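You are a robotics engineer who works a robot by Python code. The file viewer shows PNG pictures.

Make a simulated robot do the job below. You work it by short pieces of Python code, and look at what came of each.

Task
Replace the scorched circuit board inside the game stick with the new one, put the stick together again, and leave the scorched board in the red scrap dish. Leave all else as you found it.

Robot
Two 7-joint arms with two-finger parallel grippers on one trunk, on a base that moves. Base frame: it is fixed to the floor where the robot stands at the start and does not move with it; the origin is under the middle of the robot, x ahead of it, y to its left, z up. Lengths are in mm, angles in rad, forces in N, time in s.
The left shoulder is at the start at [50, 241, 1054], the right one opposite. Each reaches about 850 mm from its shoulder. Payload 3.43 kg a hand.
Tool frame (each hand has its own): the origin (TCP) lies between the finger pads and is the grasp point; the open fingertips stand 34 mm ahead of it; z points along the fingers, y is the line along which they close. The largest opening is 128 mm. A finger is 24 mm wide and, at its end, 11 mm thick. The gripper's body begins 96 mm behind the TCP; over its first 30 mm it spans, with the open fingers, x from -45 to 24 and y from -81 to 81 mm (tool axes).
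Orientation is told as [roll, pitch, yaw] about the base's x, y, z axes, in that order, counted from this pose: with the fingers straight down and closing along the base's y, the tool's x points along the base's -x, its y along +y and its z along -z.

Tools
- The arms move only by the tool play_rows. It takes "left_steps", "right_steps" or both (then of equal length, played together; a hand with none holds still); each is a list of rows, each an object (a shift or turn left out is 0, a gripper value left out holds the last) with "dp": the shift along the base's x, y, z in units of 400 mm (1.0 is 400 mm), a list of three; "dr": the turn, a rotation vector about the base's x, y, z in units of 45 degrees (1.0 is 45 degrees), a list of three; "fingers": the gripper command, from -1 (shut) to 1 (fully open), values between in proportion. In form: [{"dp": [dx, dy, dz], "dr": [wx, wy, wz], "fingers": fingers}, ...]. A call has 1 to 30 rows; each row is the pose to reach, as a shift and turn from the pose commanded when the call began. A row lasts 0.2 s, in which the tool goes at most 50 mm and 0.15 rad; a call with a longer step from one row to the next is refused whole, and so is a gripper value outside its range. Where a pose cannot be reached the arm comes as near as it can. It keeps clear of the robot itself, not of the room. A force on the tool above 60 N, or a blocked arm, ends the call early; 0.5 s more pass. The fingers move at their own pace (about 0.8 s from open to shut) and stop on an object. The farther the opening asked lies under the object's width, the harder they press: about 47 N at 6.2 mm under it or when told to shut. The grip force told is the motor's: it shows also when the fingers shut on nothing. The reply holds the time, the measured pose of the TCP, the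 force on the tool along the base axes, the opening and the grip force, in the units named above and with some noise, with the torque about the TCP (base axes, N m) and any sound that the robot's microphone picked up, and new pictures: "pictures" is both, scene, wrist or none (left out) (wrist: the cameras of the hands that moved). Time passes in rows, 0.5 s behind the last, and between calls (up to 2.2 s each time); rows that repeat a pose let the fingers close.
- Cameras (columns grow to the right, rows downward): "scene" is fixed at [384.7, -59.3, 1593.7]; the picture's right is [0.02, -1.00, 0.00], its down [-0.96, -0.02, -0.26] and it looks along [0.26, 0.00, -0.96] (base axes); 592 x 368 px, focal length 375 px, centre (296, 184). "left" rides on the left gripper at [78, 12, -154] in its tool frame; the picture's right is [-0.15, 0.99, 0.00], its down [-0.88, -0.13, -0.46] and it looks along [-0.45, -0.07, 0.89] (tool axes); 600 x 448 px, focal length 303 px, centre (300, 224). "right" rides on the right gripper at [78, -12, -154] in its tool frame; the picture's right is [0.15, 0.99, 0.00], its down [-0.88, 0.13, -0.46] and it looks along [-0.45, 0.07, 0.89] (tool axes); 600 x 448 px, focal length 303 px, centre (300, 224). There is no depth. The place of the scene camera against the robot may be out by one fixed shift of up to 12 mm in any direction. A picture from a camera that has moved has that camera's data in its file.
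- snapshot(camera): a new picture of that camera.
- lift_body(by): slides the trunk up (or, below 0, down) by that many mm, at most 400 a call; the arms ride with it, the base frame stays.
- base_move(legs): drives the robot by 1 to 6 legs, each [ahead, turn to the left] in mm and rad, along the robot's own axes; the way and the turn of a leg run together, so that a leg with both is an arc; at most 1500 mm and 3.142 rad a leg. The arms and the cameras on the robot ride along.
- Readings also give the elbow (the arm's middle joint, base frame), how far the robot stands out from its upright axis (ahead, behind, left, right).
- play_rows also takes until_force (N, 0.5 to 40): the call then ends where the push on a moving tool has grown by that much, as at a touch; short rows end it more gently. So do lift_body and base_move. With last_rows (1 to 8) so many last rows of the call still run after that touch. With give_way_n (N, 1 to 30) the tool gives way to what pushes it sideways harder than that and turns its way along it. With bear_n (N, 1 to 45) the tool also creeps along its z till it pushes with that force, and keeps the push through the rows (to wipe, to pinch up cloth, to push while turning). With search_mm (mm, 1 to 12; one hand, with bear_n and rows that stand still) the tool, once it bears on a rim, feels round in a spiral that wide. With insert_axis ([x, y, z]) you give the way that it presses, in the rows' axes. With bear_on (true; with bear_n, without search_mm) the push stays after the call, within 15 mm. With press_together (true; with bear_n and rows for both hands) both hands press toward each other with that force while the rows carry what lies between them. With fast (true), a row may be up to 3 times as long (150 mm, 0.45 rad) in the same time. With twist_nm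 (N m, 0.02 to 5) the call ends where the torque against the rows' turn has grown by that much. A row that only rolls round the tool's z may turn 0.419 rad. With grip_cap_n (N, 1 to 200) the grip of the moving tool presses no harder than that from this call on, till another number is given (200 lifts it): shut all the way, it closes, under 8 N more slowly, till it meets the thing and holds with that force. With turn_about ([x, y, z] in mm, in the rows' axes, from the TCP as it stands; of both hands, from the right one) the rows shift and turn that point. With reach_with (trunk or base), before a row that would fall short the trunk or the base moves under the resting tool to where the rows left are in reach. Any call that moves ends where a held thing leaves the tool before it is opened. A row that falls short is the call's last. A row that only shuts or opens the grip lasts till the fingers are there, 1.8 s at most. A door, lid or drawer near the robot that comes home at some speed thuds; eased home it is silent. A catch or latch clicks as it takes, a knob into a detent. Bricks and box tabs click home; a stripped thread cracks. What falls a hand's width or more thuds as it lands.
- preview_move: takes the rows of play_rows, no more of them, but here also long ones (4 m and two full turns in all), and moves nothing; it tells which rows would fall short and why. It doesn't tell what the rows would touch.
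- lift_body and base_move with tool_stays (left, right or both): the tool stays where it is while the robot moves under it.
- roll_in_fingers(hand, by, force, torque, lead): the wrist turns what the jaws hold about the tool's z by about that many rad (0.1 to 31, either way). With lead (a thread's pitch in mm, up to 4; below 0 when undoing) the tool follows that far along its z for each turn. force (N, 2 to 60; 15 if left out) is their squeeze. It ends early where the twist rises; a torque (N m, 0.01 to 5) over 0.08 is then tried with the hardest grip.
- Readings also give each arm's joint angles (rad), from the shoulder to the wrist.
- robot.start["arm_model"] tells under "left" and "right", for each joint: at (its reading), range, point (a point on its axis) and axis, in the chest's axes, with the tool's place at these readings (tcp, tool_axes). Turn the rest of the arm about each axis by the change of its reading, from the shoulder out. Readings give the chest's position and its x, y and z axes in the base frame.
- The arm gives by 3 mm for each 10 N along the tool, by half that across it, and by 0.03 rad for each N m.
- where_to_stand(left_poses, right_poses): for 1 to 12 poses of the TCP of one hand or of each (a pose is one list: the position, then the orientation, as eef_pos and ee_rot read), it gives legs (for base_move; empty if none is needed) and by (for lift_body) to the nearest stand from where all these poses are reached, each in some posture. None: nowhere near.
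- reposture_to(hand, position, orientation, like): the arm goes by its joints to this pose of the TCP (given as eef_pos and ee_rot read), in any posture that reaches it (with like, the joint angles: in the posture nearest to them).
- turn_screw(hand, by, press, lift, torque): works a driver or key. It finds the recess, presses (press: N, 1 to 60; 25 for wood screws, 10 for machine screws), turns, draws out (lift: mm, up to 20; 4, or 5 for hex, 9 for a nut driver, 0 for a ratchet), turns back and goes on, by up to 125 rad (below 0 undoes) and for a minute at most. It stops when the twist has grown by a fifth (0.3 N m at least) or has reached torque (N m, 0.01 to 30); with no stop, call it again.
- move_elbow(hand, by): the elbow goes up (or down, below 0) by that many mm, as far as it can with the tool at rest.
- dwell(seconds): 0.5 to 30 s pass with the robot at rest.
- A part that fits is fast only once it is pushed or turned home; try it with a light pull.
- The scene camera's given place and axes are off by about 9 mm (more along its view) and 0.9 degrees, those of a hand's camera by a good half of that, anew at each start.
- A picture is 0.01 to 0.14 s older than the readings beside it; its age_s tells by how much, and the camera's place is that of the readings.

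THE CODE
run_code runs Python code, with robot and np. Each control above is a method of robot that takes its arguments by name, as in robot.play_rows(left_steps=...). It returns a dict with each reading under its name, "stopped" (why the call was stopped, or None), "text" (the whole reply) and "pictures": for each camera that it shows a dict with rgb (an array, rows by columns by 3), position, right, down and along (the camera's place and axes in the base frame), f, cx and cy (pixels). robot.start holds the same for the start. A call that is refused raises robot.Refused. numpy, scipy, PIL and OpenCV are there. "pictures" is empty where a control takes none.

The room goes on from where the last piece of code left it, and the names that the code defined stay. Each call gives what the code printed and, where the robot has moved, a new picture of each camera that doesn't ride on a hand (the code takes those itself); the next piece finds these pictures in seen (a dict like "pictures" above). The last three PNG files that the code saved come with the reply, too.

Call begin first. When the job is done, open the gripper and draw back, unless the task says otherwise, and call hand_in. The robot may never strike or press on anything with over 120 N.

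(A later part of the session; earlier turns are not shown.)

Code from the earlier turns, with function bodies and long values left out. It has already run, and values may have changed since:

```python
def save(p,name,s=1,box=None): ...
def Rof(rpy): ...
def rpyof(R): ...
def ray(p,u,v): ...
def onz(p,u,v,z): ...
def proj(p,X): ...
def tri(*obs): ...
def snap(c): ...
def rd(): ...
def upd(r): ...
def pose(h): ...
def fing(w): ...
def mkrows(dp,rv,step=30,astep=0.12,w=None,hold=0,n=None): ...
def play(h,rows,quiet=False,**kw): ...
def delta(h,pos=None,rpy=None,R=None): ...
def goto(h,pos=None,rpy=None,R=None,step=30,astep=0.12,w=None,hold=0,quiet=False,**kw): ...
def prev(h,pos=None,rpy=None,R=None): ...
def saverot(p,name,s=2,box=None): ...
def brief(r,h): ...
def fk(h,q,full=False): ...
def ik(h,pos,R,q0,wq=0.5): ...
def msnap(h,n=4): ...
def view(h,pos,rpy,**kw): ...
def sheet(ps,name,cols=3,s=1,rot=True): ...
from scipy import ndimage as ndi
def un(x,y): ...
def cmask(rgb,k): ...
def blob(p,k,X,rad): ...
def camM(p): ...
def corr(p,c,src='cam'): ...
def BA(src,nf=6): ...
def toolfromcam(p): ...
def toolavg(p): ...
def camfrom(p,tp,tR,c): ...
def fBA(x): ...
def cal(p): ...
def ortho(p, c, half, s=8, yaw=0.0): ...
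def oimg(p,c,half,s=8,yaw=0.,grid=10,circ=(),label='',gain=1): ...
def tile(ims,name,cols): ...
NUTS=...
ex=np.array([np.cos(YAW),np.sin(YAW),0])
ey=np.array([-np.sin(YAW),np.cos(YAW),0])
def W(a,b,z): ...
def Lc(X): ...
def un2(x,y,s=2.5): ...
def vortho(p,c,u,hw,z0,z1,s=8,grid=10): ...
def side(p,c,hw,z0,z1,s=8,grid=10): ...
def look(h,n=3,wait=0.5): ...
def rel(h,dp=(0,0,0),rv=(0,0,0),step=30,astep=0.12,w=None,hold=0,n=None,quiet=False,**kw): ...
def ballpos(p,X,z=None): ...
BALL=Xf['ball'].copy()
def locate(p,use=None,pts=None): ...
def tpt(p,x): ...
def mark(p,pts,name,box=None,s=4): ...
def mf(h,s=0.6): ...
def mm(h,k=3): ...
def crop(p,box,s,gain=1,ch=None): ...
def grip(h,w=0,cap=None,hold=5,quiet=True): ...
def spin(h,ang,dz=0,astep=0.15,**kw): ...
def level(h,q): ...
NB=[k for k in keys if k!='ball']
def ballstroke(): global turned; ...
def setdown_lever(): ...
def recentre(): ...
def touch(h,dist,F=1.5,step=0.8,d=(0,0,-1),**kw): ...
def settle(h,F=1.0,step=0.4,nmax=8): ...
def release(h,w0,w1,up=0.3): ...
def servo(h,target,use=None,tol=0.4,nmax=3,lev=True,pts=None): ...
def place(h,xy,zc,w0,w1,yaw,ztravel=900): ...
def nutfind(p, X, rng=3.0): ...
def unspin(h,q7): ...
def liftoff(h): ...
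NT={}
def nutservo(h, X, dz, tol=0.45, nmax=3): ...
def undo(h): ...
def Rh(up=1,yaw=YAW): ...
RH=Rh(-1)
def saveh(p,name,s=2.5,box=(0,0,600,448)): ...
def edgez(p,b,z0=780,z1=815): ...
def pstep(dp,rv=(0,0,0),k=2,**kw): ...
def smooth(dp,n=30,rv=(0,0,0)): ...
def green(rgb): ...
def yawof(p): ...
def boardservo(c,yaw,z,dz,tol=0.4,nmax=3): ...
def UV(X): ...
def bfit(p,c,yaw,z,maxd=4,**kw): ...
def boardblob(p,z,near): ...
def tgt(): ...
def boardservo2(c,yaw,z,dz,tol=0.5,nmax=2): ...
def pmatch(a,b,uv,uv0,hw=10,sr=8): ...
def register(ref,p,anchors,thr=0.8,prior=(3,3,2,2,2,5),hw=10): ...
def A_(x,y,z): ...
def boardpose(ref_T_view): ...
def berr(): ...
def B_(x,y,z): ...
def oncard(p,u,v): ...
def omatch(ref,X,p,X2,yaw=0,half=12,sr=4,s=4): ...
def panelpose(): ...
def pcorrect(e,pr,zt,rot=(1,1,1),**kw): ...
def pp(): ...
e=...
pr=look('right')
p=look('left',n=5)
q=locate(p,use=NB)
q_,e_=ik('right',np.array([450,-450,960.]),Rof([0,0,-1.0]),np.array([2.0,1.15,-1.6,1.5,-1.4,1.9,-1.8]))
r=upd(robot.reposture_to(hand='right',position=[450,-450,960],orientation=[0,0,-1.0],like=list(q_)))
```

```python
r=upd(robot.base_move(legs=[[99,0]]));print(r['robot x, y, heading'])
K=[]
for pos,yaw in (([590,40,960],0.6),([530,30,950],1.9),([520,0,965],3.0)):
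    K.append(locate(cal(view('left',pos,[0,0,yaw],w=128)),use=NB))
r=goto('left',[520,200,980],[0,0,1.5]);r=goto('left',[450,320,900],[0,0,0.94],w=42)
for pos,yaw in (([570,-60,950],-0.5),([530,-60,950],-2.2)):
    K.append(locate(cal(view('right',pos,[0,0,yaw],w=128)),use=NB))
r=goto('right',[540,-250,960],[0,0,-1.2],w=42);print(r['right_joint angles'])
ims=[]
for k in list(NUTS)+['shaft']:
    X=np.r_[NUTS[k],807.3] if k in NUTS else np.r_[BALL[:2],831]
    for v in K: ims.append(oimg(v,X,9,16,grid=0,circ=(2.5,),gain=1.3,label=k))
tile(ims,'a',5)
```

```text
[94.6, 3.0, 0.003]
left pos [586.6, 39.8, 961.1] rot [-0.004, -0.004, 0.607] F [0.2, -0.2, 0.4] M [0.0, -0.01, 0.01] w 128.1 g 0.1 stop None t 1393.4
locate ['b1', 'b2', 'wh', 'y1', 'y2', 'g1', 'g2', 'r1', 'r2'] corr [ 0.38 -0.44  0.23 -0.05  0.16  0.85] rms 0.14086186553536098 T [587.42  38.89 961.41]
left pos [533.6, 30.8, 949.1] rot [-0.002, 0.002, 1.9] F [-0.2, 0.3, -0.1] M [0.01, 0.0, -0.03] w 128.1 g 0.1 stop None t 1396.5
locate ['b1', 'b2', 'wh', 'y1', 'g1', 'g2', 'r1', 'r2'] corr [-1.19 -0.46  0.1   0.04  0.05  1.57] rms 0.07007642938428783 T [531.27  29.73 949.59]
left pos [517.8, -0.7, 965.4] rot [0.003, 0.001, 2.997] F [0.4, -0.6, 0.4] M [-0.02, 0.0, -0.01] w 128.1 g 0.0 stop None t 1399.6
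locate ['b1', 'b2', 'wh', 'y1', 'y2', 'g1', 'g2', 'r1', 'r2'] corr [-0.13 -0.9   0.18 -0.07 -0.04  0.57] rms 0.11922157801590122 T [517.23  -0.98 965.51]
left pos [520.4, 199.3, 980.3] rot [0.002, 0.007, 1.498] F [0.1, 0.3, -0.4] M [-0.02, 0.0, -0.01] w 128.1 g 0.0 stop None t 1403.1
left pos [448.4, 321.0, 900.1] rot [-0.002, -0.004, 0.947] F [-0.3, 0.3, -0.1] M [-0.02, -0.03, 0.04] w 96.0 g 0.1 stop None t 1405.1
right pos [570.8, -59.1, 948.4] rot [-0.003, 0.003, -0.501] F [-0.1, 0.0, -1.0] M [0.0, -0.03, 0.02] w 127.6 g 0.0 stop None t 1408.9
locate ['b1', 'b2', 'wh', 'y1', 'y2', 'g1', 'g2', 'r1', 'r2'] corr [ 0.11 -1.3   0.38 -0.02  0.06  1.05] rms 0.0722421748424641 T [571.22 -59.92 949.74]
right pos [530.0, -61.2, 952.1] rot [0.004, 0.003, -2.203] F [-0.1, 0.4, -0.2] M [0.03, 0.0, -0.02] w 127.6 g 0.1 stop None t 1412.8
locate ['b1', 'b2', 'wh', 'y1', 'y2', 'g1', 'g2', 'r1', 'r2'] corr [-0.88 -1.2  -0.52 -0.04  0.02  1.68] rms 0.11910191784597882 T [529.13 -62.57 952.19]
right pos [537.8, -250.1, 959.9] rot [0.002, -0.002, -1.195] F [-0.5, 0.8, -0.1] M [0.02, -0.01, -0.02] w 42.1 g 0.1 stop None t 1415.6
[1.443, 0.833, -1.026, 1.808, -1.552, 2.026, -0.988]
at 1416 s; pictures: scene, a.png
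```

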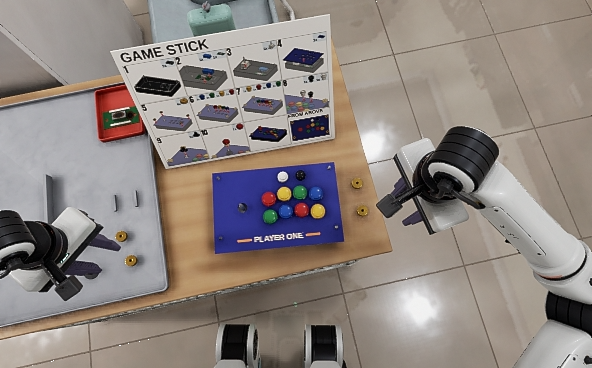

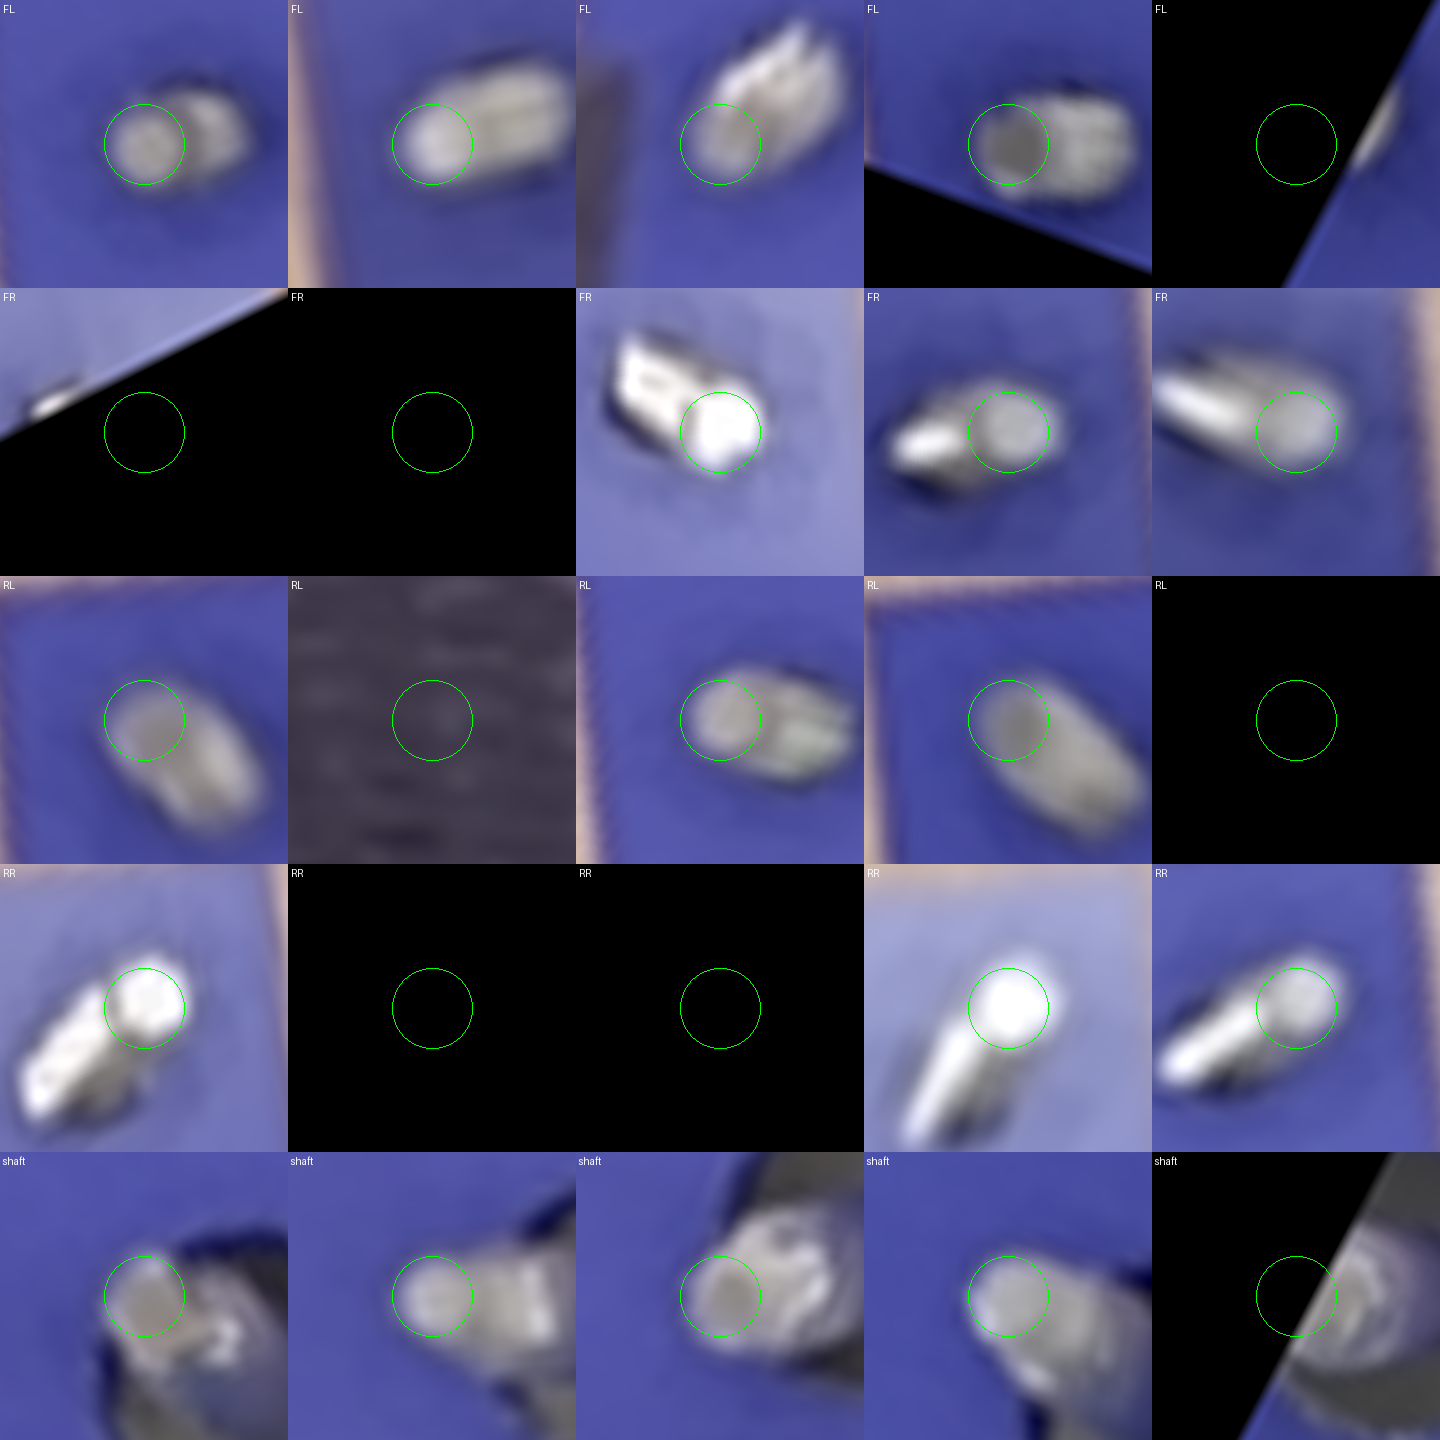

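```python
STUD={'FL':NUTS['FL']+[-0.1,-0.4],'FR':NUTS['FR']+[0.25,-0.45],'RL':NUTS['RL']+[-0.2,-0.55],'RR':NUTS['RR']+[0.5,-0.45],'shaft':BALL[:2]+[-0.1,-0.3]}
def nutcheck(p,n):
    O=ortho(p,n,9,2);y=(O[...,0]-O[...,2])/(O[...,0]+O[...,2]+15);yy,xx=np.mgrid[-8.75:9:.5,-8.75:9:.5];rr=np.hypot(xx,yy)
    v=np.median(y[(rr>4.5)&(rr<9)]);g=O.sum(2);h=np.median(g[rr<2])/np.median(g[(rr>4.5)&(rr<9)]);print('nutcheck',round(float(v),2),round(float(h),2));return v,h
def picknut(h,key,yaw):
    X=NT[key][0]['T']-[0,0,25]
    goto(h,X+[0,0,140],[0,0,yaw],w=42,quiet=True,hold=3)
    p=look(h);n=nutfind(p,X);im0=oimg(p,n,22,8,grid=0,circ=(3,12.3),gain=1.3);v,hh=nutcheck(p,n)
    assert hh<0.8 and np.linalg.norm(n-X)<2.9,'nut not where expected'
    p,n=nutservo(h,n,50,tol=0.8,nmax=2);v,hh=nutcheck(p,n);assert hh<0.8
    p,n=nutservo(h,n,25,tol=0.5,nmax=2);v,hh=nutcheck(p,n);assert hh<0.8
    grip(h,0,20,quiet=False);assert 22<rd()[h+'_gripper_width']<26
    rel(h,[0,0,10],step=3,quiet=True);rel(h,[0,0,110],step=20,quiet=True)
    p=look(h);n=nutfind(p,tpt(p,[0,0,25]));off=p['TR'].T@(n-p['T']);print('in hand',off)
    tile([im0,oimg(p,n,22,8,grid=0,circ=(3,12.3),gain=1.3)],'a',2)
    return off
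def overstud(h,key,off,zt,tol=0.35,nmax=4,bottom=37.3):
    for i in range(nmax+1):
        p=look(h);q=locate(p,use=NB);c=q['T']+q['TR']@np.array([off[0],off[1],bottom]);d=np.r_[STUD[key]-c[:2],zt-q['T'][2]];lv=level(h,q)
        if (np.linalg.norm(d[:2])<tol and abs(d[2])<1.5) or i==nmax: break
        rel(h,d*[0.85,0.85,1],rv=lv if np.linalg.norm(lv)>0.006 else (0,0,0),step=6,quiet=True,**({'until_force':2.5} if d[2]<-3 else {}))
    print('stud err',d,'tilt',lv*1000,'q7',rd()[h+'_joint angles'][6]);return q
off=picknut('left','FL',0.94)
r=goto('left',[*STUD['FL'],900],[0,0,2.6],hold=1)
r=spin('left',0.9)
q=overstud('left','FL',off,850);saverot(q,'b',2.5)
```

```text
nutcheck 0.59 0.23
nut [449.22 320.08 759.33] err [-0.26  0.31 -0.32] tilt [2.93 1.91 0.  ]
nutcheck 0.62 0.42
nut [449.72 319.08 759.33] err [-0.27  0.29  0.53] tilt [3.19 2.04 0.  ]
nutcheck 0.61 0.43
left pos [450.2, 319.1, 783.8] rot [-0.004, 0.002, 0.938] F [-0.2, 0.8, -0.5] M [-0.04, 0.01, 0.02] w 23.3 g 17.3 stop None t 1427.0
in hand [-0.4  0.3 25. ]
left pos [496.0, 110.6, 899.7] rot [-0.003, 0.003, 2.606] F [0.4, -0.1, -1.2] M [0.0, 0.02, 0.01] w 23.3 g 17.2 stop None t 1433.5
locate ['b1', 'b2', 'g1', 'g2'] corr [-0.13 -0.19 -0.98  0.3   0.09  0.12] rms 0.2687529186911923 T [494.73 111.87 900.06]
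locate ['b2', 'wh', 'y1', 'g1'] corr [ 0.79 -0.34  0.29  0.42 -0.82 -2.  ] rms 0.9044978504611989 T [495.94 110.26 849.48]
locate ['b1', 'b2', 'wh', 'g1'] corr [ 1.4   0.86  2.26  0.29 -0.75 -4.71] rms 0.8715997703205405 T [496.84 112.28 851.43]
locate ['b2', 'wh', 'g1'] corr [ 2.08  0.36  1.1   0.18 -0.49 -3.54] rms 0.877332219405368 T [496.93 110.34 849.28]
locate ['b1', 'b2', 'wh', 'g1'] corr [ 0.41  0.39  3.24  0.29 -0.73 -3.88] rms 0.8134479864927974 T [495.85 111.71 851.74]
stud err [ 0.17 -0.73 -1.74] tilt [1.65 4.18 0.  ] q7 1.714
at 1442 s; pictures: scene, a.png, b.png
```

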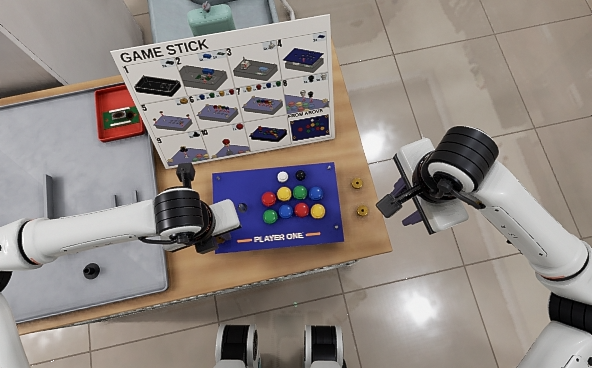

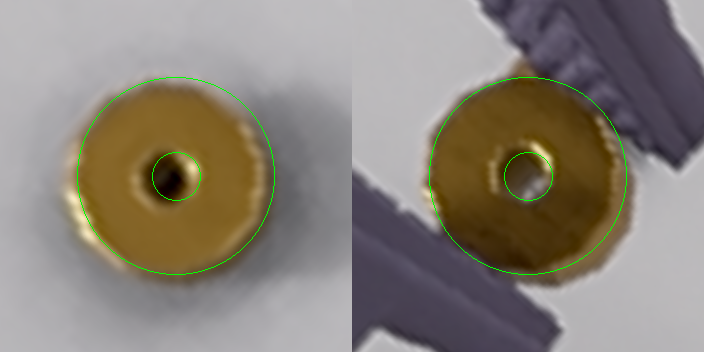

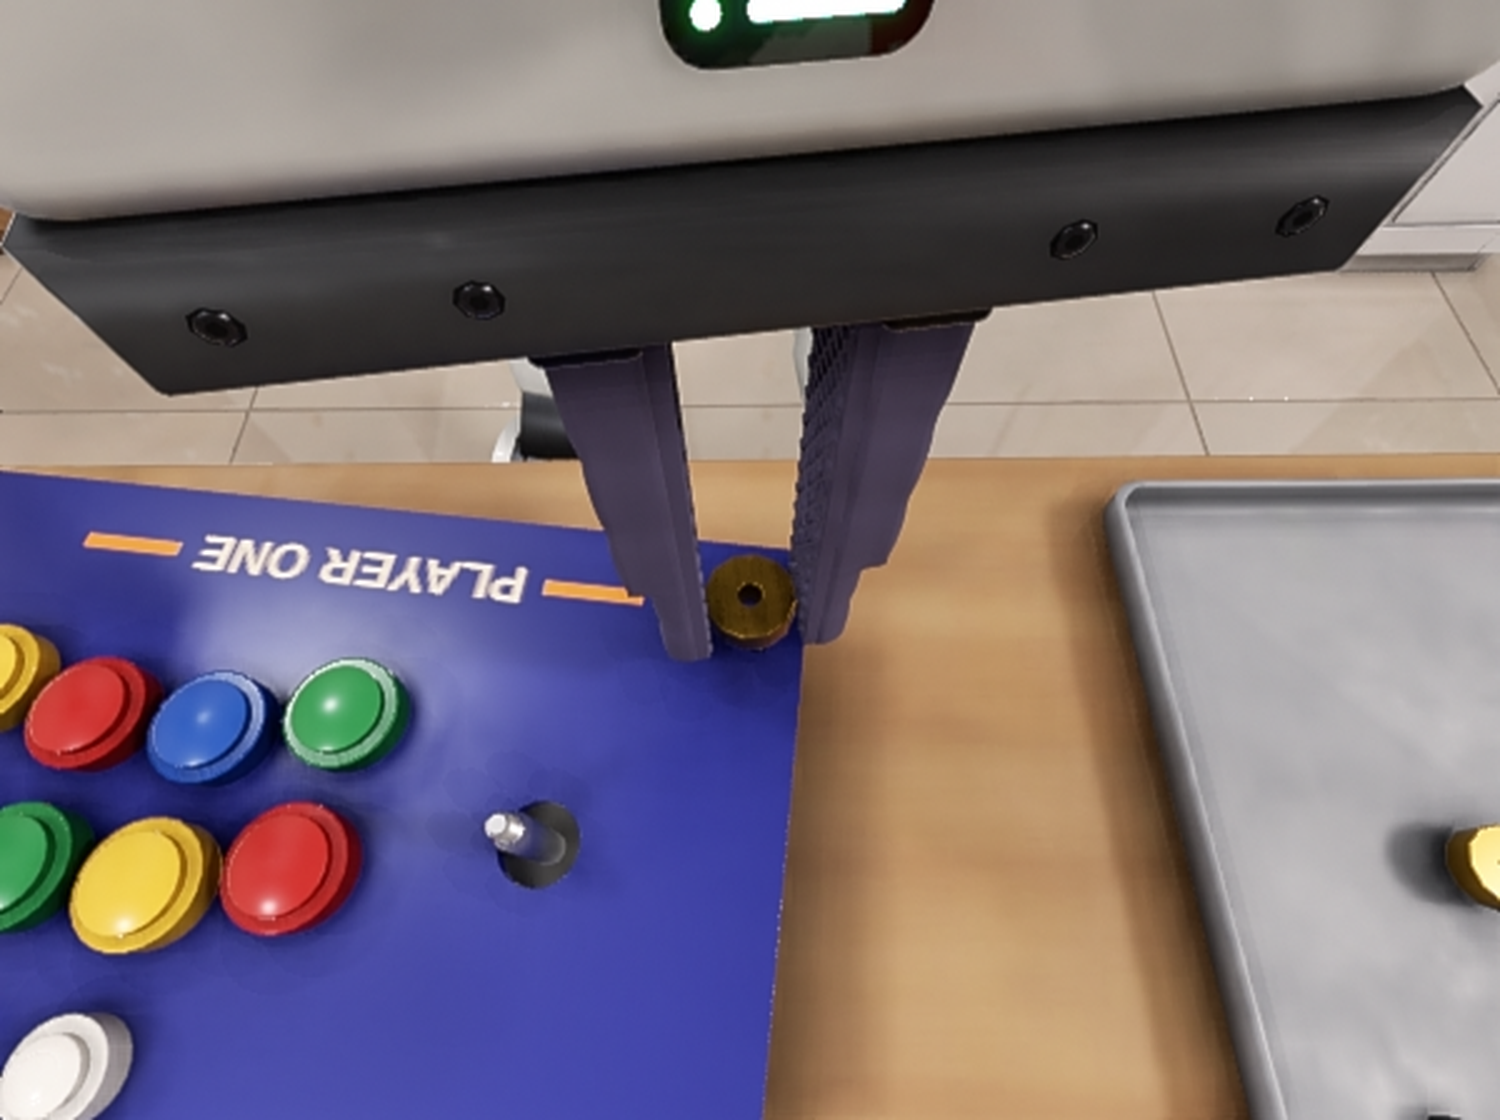

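```python
def edgepos(p,axis,val,ts,z=796.4):
    # panel edge a=val (axis 0) or b=val (axis 1), sampled at ts along it; returns (t, measured value)
    rgb=np.asarray(p['rgb'],float);g=rgb[...,2]-rgb[...,0];out=[];s=np.arange(-3.5,3.51,0.1)*np.sign(val)
    for t in ts:
        X=np.array([W(val+x,t,z) if axis==0 else W(t,val+x,z) for x in s]);uv=proj(p,X)-.5
        if uv.min()<1 or uv[:,0].max()>598 or uv[:,1].max()>446: continue
        pr=ndi.map_coordinates(g,[uv[:,1],uv[:,0]],order=1);hi,lo=pr[:8].mean(),pr[-8:].mean()
        if hi<38 or lo>-25: continue
        out.append((t,val+np.sign(val)*(-3.55+0.1*np.sum(np.clip((pr-lo)/(hi-lo),0,1)))))
    return np.array(out).reshape(-1,2)
for v in K:
    s=''
    for nm,ax,val,rng_ in (('front@L',0,-99.5,(60,135)),('front@R',0,-99.5,(-135,-60)),('rear@L',0,82,(60,110)),('rear@R',0,82,(-110,-60)),('left@F',1,140,(-95,-20)),('left@R',1,140,(0,55)),('right@F',1,-140,(-95,-20)),('right@R',1,-140,(0,55))):
        E_=edgepos(v,ax,val,np.arange(*rng_,3.))
        if len(E_)>5: s+=' %s %.2f(%.2f)'%(nm,np.median(E_[:,1]),E_[:,1].std())
    print(s)
print({k:Lc(STUD[k]) for k in STUD})
```

```text
front@L -99.57(0.05) rear@L 81.97(0.02) rear@R 82.18(0.04) left@F 140.01(0.03) left@R 139.92(0.06) right@F -140.09(0.04) right@R -140.09(0.09)
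 front@L -99.39(0.07) front@R -99.72(0.03) rear@L 82.24(0.08) rear@R 82.11(0.03) left@F 139.86(0.06) left@R 139.80(0.08)
 front@L -99.39(0.03) front@R -99.43(0.03) rear@L 82.14(0.03) left@F 139.82(0.16) left@R 139.79(0.03) right@F -139.77(0.11) right@R -139.84(0.02)
 front@R -99.73(0.08) rear@L 82.06(0.03) rear@R 81.98(0.04) left@F 140.12(0.03) left@R 140.02(0.06) right@F -139.61(0.11) right@R -139.80(0.08)
 front@L -99.59(0.04) front@R -99.66(0.12) rear@R 82.29(0.03) right@F -139.86(0.22) right@R -139.97(0.02)
{'FL': array([-67.87, 125.18]), 'FR': array([ -67.56, -126.23]), 'RL': array([ 67.51, 125.23]), 'RR': array([  68.17, -126.07]), 'shaft': array([-4.69, 74.88])}
at 1442 s; pictures: none, as the robot has not moved
```

```python
p=look('left',2)
saverot(p,'a.png')
print(pose('left'))
```

```text
(array([495.7, 111.3, 848.8]), array([[ 0.94,  0.35,  0.  ],
       [ 0.35, -0.94, -0.  ],
       [ 0.  ,  0.  , -1.  ]]))
at 1442 s; pictures: scene, a.png.png
```

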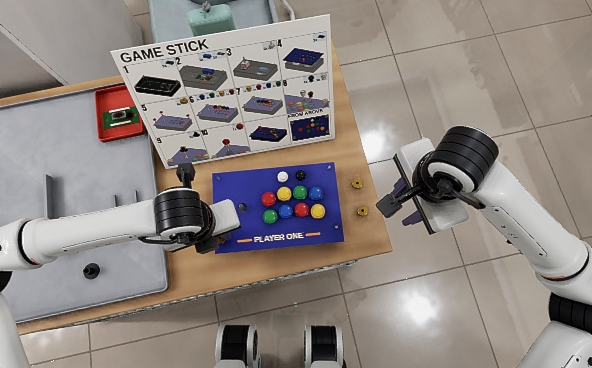

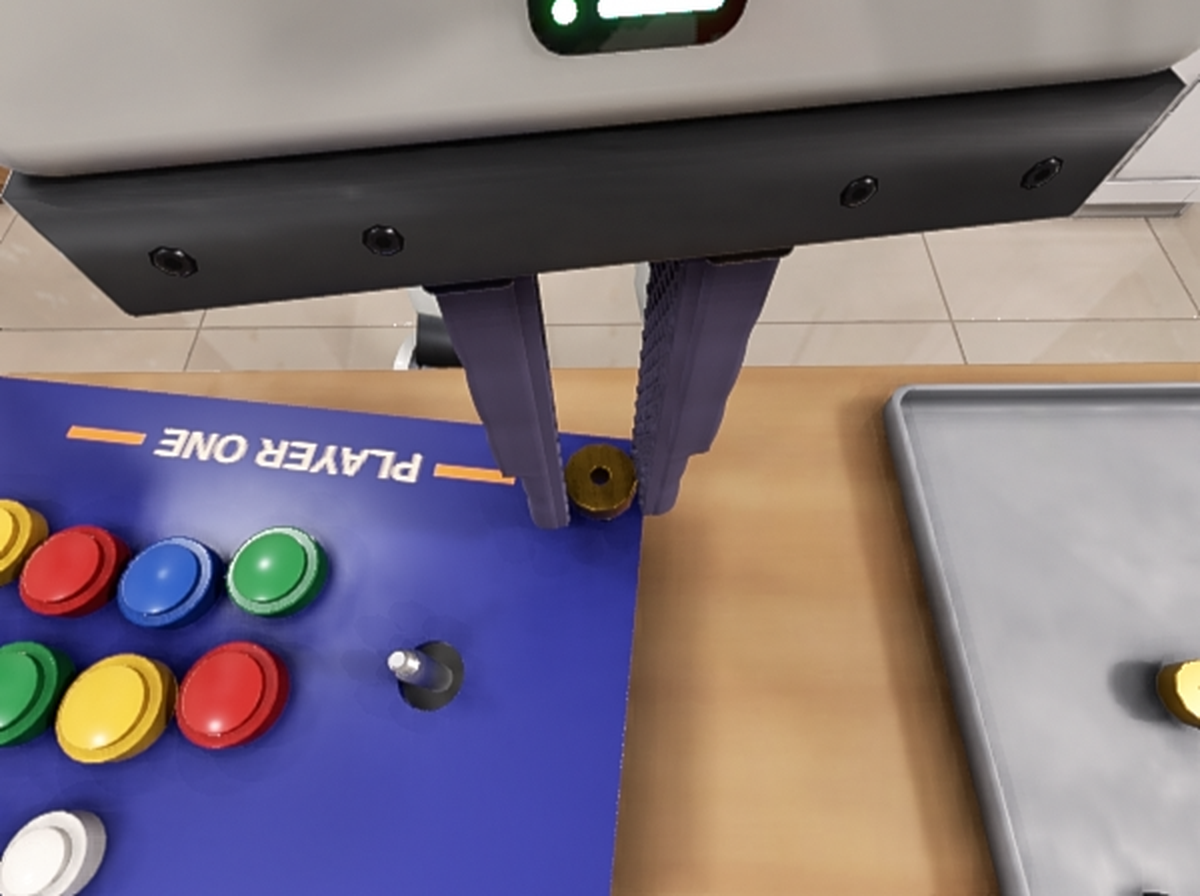

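```python
SL={'FL':(-67.87,125.18),'FR':(-67.56,-126.23),'RL':(67.51,125.23),'RR':(68.17,-126.07)}
EA={'F':-99.55,'R':82.1};EB={'L':139.9,'R':-139.9}
def edgefix(p,key,off,bottom=37.3,verb=True):
    a0,b0=SL[key];ea=EA[key[0]];eb=EB[key[1]]
    sb=np.sign(b0);sa=np.sign(a0)
    A=edgepos(p,0,ea,b0+sb*np.arange(-90,12,2.));B=edgepos(p,1,eb,a0+sa*np.arange(-90,12 if sa>0 else 28,2.))
    def fit(A,t0,v):
        if len(A)<4: return np.nan,np.nan,len(A)
        k=np.ones(len(A),bool)
        for _ in range(3):
            c=np.polyfit(A[k,0]-t0,A[k,1]-v,1);res=A[:,1]-v-np.polyval(c,A[:,0]-t0);k=np.abs(res)<max(0.25,2*res[k].std())
        return c[1],c[0],(int(k.sum()),round(A[k,0].min()-t0),round(A[k,0].max()-t0))
    da,ka,na=fit(A,b0,ea);db,kb,nb=fit(B,a0,eb)
    S=W(a0+da,b0+db,796.4);c=p['T']+p['TR']@np.array([off[0],off[1],bottom])
    if verb: print('da %.2f (%.4f) %s db %.2f (%.4f) %s'%(da,ka,na,db,kb,nb),'stud',S[:2],'nut',c,'d',S[:2]-c[:2])
    return S[:2]-c[:2]
for i in range(3):
    p=look('left',3);edgefix(p,'FL',off)
print(off, level('left',p))
n=nutfind(p,tpt(p,[0,0,25]));print(p['TR'].T@(n-p['T']))
```

```text
da 1.37 (0.0023) (32, -90, 8) db 1.49 (-0.0004) (45, 2, 90) stud [497.1  112.12] nut [495.23 110.79 811.11] d [1.87 1.33]
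da 1.37 (0.0023) (32, -90, 8) db 1.49 (-0.0004) (45, 2, 90) stud [497.1  112.12] nut [495.23 110.79 811.11] d [1.86 1.33]
da 1.35 (0.0022) (32, -90, 8) db 1.47 (-0.0004) (45, 2, 90) stud [497.08 112.1 ] nut [495.24 110.79 811.11] d [1.84 1.31]
[-0.4  0.3 25. ] [0. 0. 0.]
[-0.96  0.44 25.  ]
at 1444 s; pictures: scene
```

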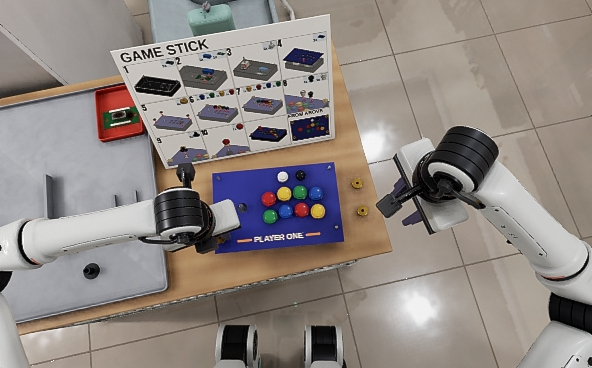

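```python
off=np.array([-0.65,0.35,25])
def edgeservo(h,key,off,tol=0.35,nmax=4,dz=0):
    for i in range(nmax+1):
        p=look(h,2);d=edgefix(p,key,off)
        if not np.isfinite(d).all(): print('no fix');break
        if np.linalg.norm(d)<tol or i==nmax: break
        rel(h,[d[0]*0.9,d[1]*0.9,0],step=3,quiet=True)
    return p,d
p,d=edgeservo('left','FL',off)
mm('left',2)
r=touch('left',13,F=1.5,step=0.6)
mm('left',2)
p=look('left',2);edgefix(p,'FL',off);print(p['T'])
n=nutfind(p,tpt(p,[0,0,25]));print(p['TR'].T@(n-p['T']))
saverot(p,'a',3,(200,130,400,300))
```

```text
da 1.35 (0.0023) (32, -90, 8) db 1.50 (-0.0004) (45, 2, 90) stud [497.08 112.13] nut [495.02 110.7  811.11] d [2.06 1.43]
da -0.19 (0.0023) (33, -90, 8) db 0.17 (0.0007) (44, 4, 90) stud [495.69 110.65] nut [495.59 111.32 811.23] d [ 0.1  -0.67]
da 0.18 (0.0027) (32, -90, 8) db 0.55 (-0.0003) (45, 2, 90) stud [496.01 111.06] nut [496.14 110.6  811.55] d [-0.13  0.46]
da 0.41 (0.0025) (34, -90, 10) db 0.82 (0.0004) (44, 4, 90) stud [496.22 111.35] nut [496.46 112.08 811.56] d [-0.24 -0.73]
da 0.33 (0.0032) (32, -90, 8) db 0.71 (-0.0010) (45, 2, 90) stud [496.15 111.24] nut [496.49 110.84 812.62] d [-0.35  0.4 ]
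   F [-0.11  0.16 -0.32] M [-0.01 -0.01 -0.01] yaw -2.786 z 850.6 q7 1.707
left pos [497.5, 111.7, 843.2] rot [0.002, 0.002, -2.786] F [0.1, 0.4, -0.5] M [-0.01, 0.02, 0.02] w 23.3 g 16.9 stop stopped in row 14 (left hand): the force on the tool changed by as much as was asked; the commanded pose now lies on the row's line, as far along as the tool got t 1452.8
   >> stopped in row 14 (left hand): the force on the tool changed by as much as was asked; the commanded pose now lies on the row's line, as far along as the tool got
   F [ 0.11  0.2  -0.33] M [0.01 0.03 0.01] yaw -2.786 z 843.3 q7 1.707
da 0.21 (0.0030) (32, -90, 8) db 0.98 (-0.0010) (43, 6, 90) stud [496.  111.5] nut [495.91 111.64 805.41] d [ 0.09 -0.15]
[496.27 112.27 842.71]
[-0.96  0.44 25.  ]
at 1454 s; pictures: scene, a.png
```

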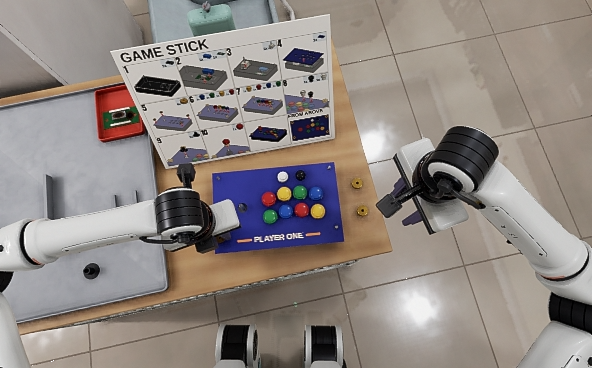

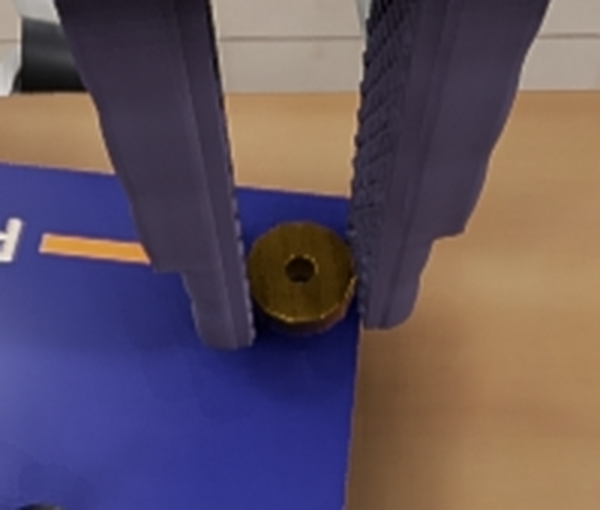

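```python
r=touch('left',8,F=2.5,step=0.5)
mm('left',2)
p=look('left',2);edgefix(p,'FL',off);print(p['T'])
n=nutfind(p,tpt(p,[0,0,25]));print(p['TR'].T@(n-p['T']))
saverot(p,'a',3,(200,130,400,300))
```

```text
left pos [497.6, 112.1, 839.4] rot [0.0, 0.002, -2.786] F [-0.2, 0.8, -0.8] M [0.04, 0.04, 0.05] w 23.3 g 17.5 stop stopped in row 9 (left hand): the force on the tool changed by as much as was asked; the commanded pose now lies on the row's line, as far along as the tool got t 1456.5
   >> stopped in row 9 (left hand): the force on the tool changed by as much as was asked; the commanded pose now lies on the row's line, as far along as the tool got
   F [-0.22  0.32 -1.57] M [ 0.05  0.01 -0.01] yaw -2.786 z 839.4 q7 1.705
da 0.37 (0.0013) (32, -90, 8) db 0.44 (0.0012) (42, 8, 90) stud [496.22 110.98] nut [496.54 111.42 801.42] d [-0.32 -0.45]
[496.93 111.98 838.72]
[-1.05  0.68 25.  ]
at 1458 s; pictures: scene, a.png
```

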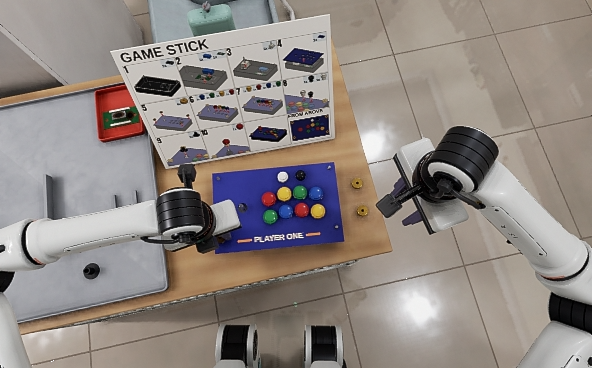

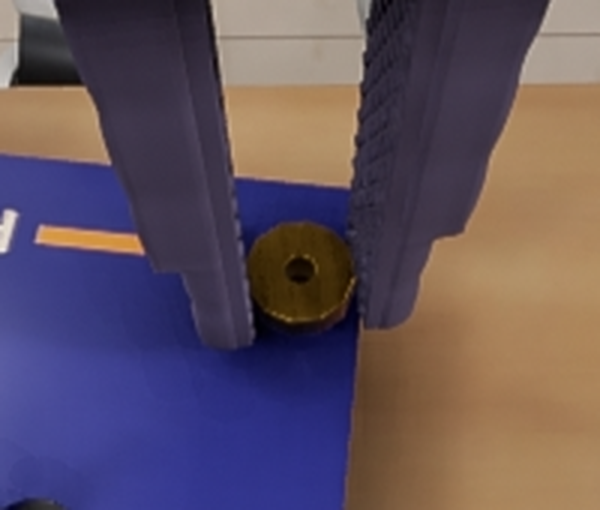

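```python
settle('left',F=1.0,step=0.4,nmax=8)
mm('left',2)
for i in range(4):
    r=spin('left',-1.0,dz=-0.16,astep=0.2,twist_nm=0.15)
    mm('left',1)
    if r['stopped']: break
p=look('left',2);print(p['T'])
saverot(p,'a',3,(200,130,400,300))
```

```text
settle steps 3 F [-1.03, 2.7, 2.42] pos [497.6, 112.0, 839.4]
   F [-0.77  2.87  1.89] M [ 0.06  0.07 -0.01] yaw -2.786 z 839.4 q7 1.707
   F [ 0.24 -2.75  2.66] M [0.07 0.04 0.03] yaw 2.502 z 838.2 q7 0.709
   F [-2.24 -4.1   2.72] M [-0.06  0.01  0.01] yaw 1.497 z 838.4 q7 -0.295
   F [-3.38 -1.4   3.44] M [0.01 0.14 0.04] yaw 0.498 z 838.1 q7 -1.295
   F [-4.05  1.26  4.12] M [0.07 0.06 0.04] yaw -0.506 z 838.6 q7 -2.295
[494.97 111.57 838.31]
at 1471 s; pictures: scene, a.png
```

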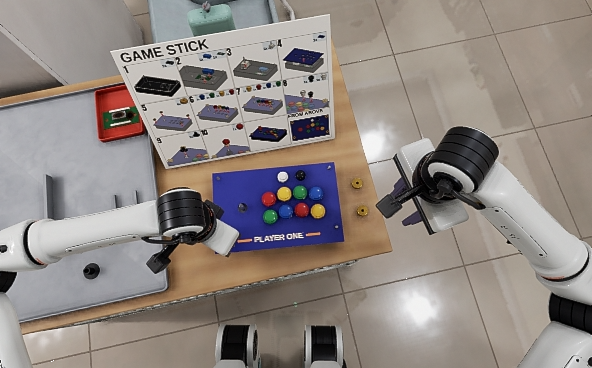

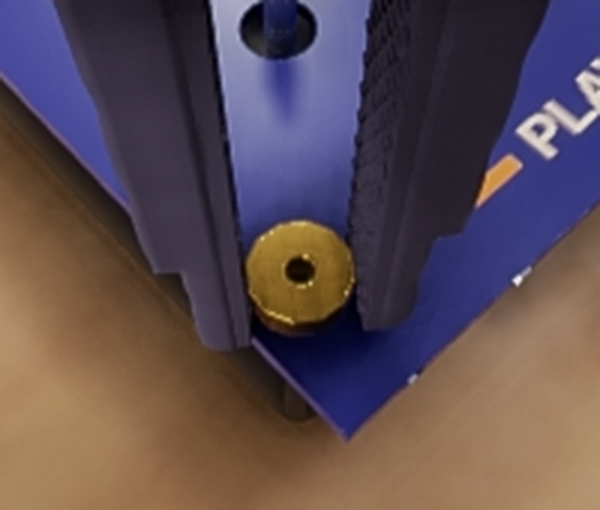

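```python
rel('left',[-0.4,0.1,1.2],n=2,quiet=True);mm('left',2)
rel('left',[0,0,0.8],n=2,quiet=True);mm('left',2)
rel('left',[0,0,0.8],n=2,quiet=True);mm('left',2)
p=look('left',2);print(p['T'])
n=nutfind(p,tpt(p,[0,0,25]));print(p['TR'].T@(n-p['T']))
```

```text
F [-3.57 -0.12  1.48] M [0.06 0.05 0.03] yaw -0.506 z 838.6 q7 -2.297
   F [-3.23 -0.62 -0.79] M [ 0.03  0.04 -0.01] yaw -0.506 z 838.6 q7 -2.297
   F [-3.22  1.39 -2.79] M [0.06 0.06 0.  ] yaw -0.506 z 838.6 q7 -2.297
[495.05 111.56 838.31]
[-0.75  0.7  24.99]
at 1476 s; pictures: scene
```

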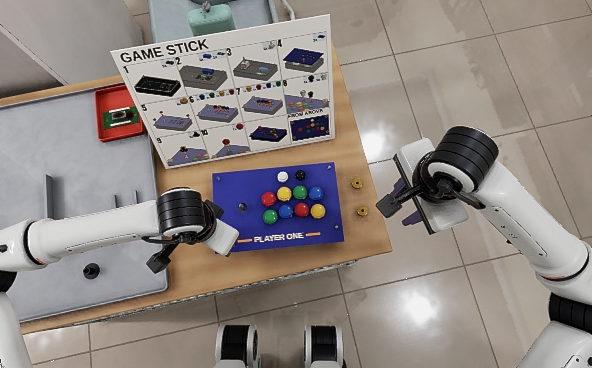

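```python
rel('left',[-0.4,0,-0.9],n=2,quiet=True);mm('left',1)
release('left',23.3,36,up=0)
spin('left',1.45,astep=0.25)
p=look('left',2);X=np.r_[STUD['FL']+[0.3,0.8],813.0];n=nutfind(p,X);print(n,p['T'])
p,n=nutservo('left',n,25,tol=0.4,nmax=2)
saverot(p,'a',3,(200,130,400,300))
r=robot.roll_in_fingers(hand='left',by=14,force=15,lead=1);upd(r);brief(r,'left')
p=look('left',2);print(p['T'])
saverot(p,'b',3,(200,130,400,300))
```

```text
F [-3.58 -0.4  -0.81] M [ 0.05  0.07 -0.02] yaw -0.506 z 838.6 q7 -2.297
left pos [497.0, 112.1, 838.3] rot [0.002, 0.0, -0.496] F [-0.9, 0.3, 0.9] M [0.02, 0.01, 0.05] w 35.9 g 0.0 stop None t 1479.9
[495.95 110.3  813.  ] [496.66 111.34 839.27]
nut [495.2  110.55 813.  ] err [0.38 0.12 0.41] tilt [4.95 5.21 0.  ]
left pos [496.5, 111.0, 836.4] rot [-0.006, -0.001, -0.493] F [-0.2, -0.2, 0.1] M [-0.02, 0.0, 0.0] w 37.9 g 0.1 stop None t 1533.7
   >> fingers rolled: 13.998
   >> strokes: 6
[496.27 111.03 835.36]
at 1534 s; pictures: scene, a.png, b.png
```

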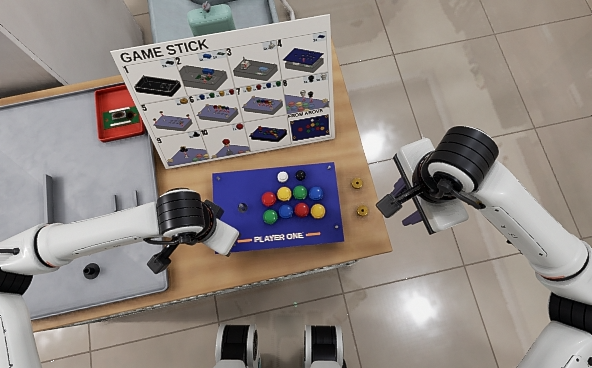

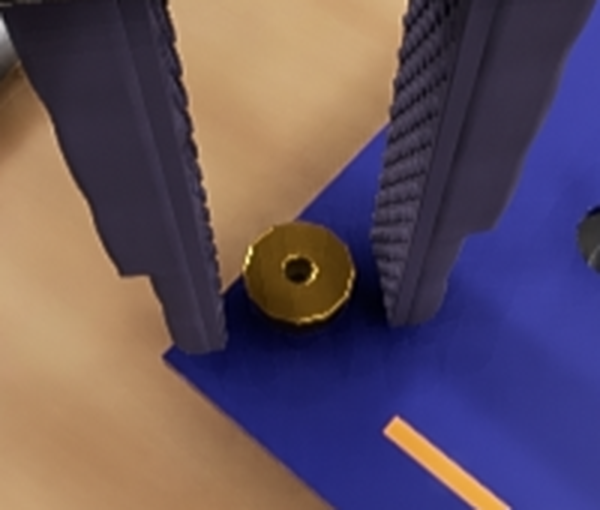

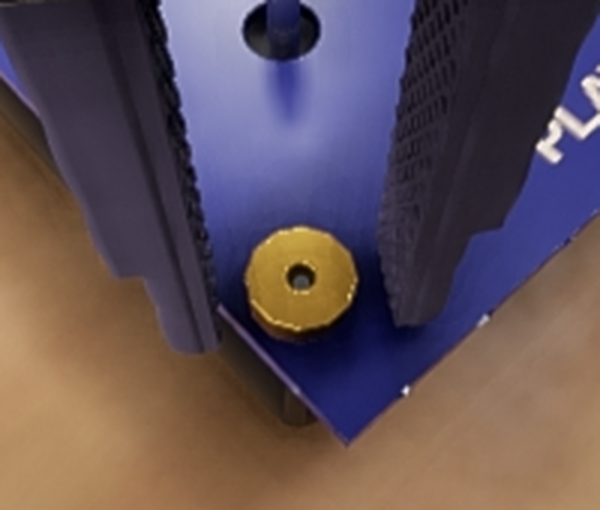

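```python
r=robot.roll_in_fingers(hand='left',by=15,force=15,lead=1);upd(r);brief(r,'left')
p=look('left',2);print(p['T'])
saverot(p,'b',3,(200,130,400,300))
```

```text
left pos [496.5, 111.2, 835.6] rot [0.0, 0.011, -2.95] F [0.3, 0.3, 0.7] M [-0.01, 0.02, 0.0] w 37.3 g 0.1 stop it turns too hard, or the strokes slip, at about 0.32 N m t 1593.6
   >> fingers rolled: 7.714
   >> strokes: 7
[495.72 111.57 835.42]
at 1594 s; pictures: scene, b.png
```

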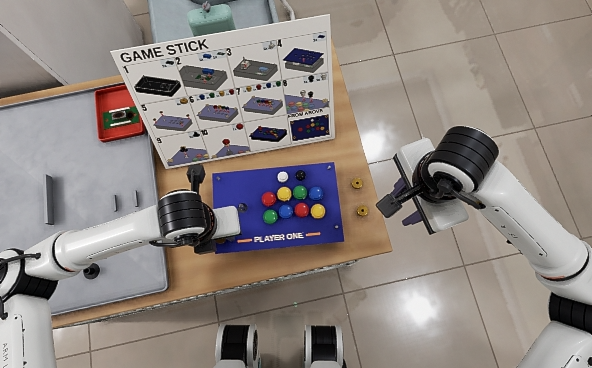

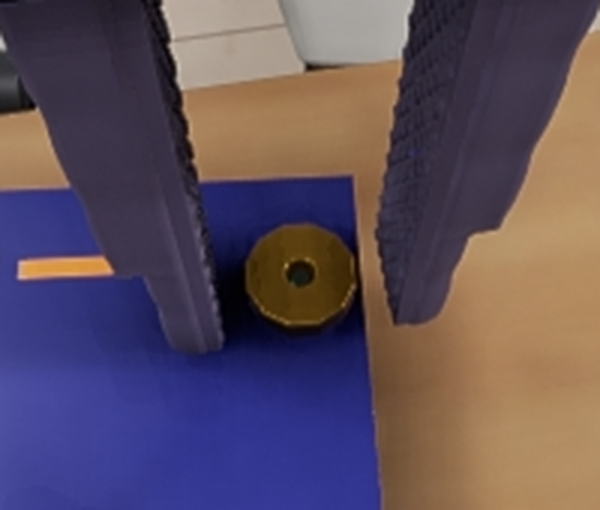

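```python
print(rd()['left_joint angles'])
rel('left',[0,0,25],step=10,quiet=True)
pa=look('left',2);edgefix(pa,'FL',off)
X=np.r_[STUD['FL']+[0.3,0.8],808.6];na=nutfind(pa,X)
spin('left',-2.4,astep=0.3)
pb=look('left',2);nb=nutfind(pb,X)
print(na,nb,tri([pa,pb],[proj(pa,na),proj(pb,nb)]) if True else '')
print(rd()['left_joint angles'],pose('left'))
q=locate(pb,use=NB);print(q['T'],pb['T'])
saverot(pb,'a')
```

```text
[1.196, 0.546, -1.194, 1.958, -1.82, 1.845, 1.506]
da 0.67 (0.0026) (34, -90, 10) db -0.16 (0.0010) (50, -26, 90) stud [496.58 110.41] nut [495.79 110.47 822.22] d [ 0.79 -0.07]
Traceback (most recent call last):
  File "code113", line 7, in <module>
    print(na,nb,tri([pa,pb],[proj(pa,na),proj(pb,nb)]) if True else '')
                ~~~^^^^^^^^^^^^^^^^^^^^^^^^^^^^^^^^^^^
  File "code2", line 18, in tri
    for p,u,v in obs:
        ^^^^^
ValueError: not enough values to unpack (expected 3, got 2)
at 1598 s; pictures: scene
```

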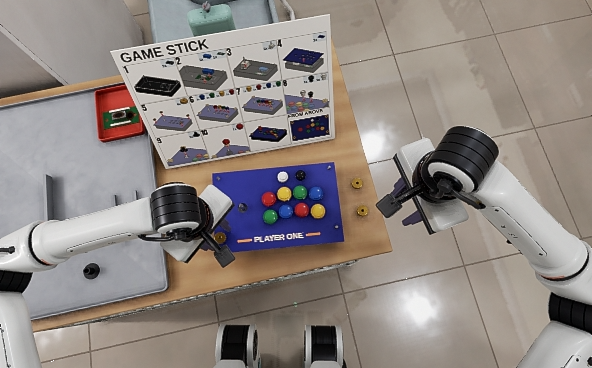

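```python
print(na,nb,tri([(pa,*np.ravel(proj(pa,na))),(pb,*np.ravel(proj(pb,nb)))]))
q=locate(pb,use=NB);print(q['T'],pb['T'])
print(rd()['left_joint angles'],pose('left'))
saverot(pb,'b')
rel('left',[0,0,70],step=20,quiet=True,w=42)
off=picknut('left','RL',0.94)
print(rd()['left_joint angles'],pose('left'))
```

```text
Traceback (most recent call last):
  File "code114", line 1, in <module>
    print(na,nb,tri([(pa,*np.ravel(proj(pa,na))),(pb,*np.ravel(proj(pb,nb)))]))
                ~~~^^^^^^^^^^^^^^^^^^^^^^^^^^^^^^^^^^^^^^^^^^^^^^^^^^^^^^^^^^^
  File "code2", line 18, in tri
    for p,u,v in obs:
        ^^^^^
ValueError: not enough values to unpack (expected 3, got 2)
at 1598 s; pictures: none, as the robot has not moved
```

```python
print(na,nb,proj(pa,na))
```

```text
[496.45 110.3  808.6 ] [495.95 110.05 808.6 ] [299.85 194.34]
at 1598 s; pictures: none, as the robot has not moved
```

```python
print(tri((pa,*proj(pa,na)),(pb,*proj(pb,nb))))
q=locate(pb,use=NB);print(q['T'],pb['T'])
saverot(pb,'b')
rel('left',[0,0,70],step=20,quiet=True,w=42)
off=picknut('left','RL',0.94)
print(rd()['left_joint angles'],pose('left'))
```

```text
(array([496.16, 110.27, 807.8 ]), array([0.01, 0.01]))
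locate ['b1', 'y1', 'g1', 'r1', 'r2'] corr [-0.03  0.28 -0.84  0.27  0.02 -1.33] rms 0.280042563741937 T [496.73 110.54 859.08]
[496.73 110.54 859.08] [496.75 110.27 859.92]
nutcheck 0.6 0.28
nut [505.17 349.81 758.75] err [ 0.35 -0.12 -0.58] tilt [-0.59  2.48  0.  ]
nutcheck 0.62 0.41
nut [503.92 349.56 758.75] err [ 0.74 -0.76  0.55] tilt [0.59 1.64 0.  ]
nutcheck 0.61 0.48
left pos [504.0, 350.1, 782.9] rot [-0.001, 0.0, 0.939] F [-0.3, -0.1, -0.4] M [-0.03, 0.01, 0.01] w 23.6 g 17.7 stop None t 1614.5
in hand [-0.11  0.7  25.  ]
[1.353, 1.213, -1.136, 1.939, -1.56, 1.81, -1.492] (array([504.7, 350.8, 904.6]), array([[-0.59, -0.81,  0.  ],
       [-0.81,  0.59, -0.  ],
       [ 0.  , -0.  , -1.  ]]))
at 1618 s; pictures: scene, b.png, a.png
```

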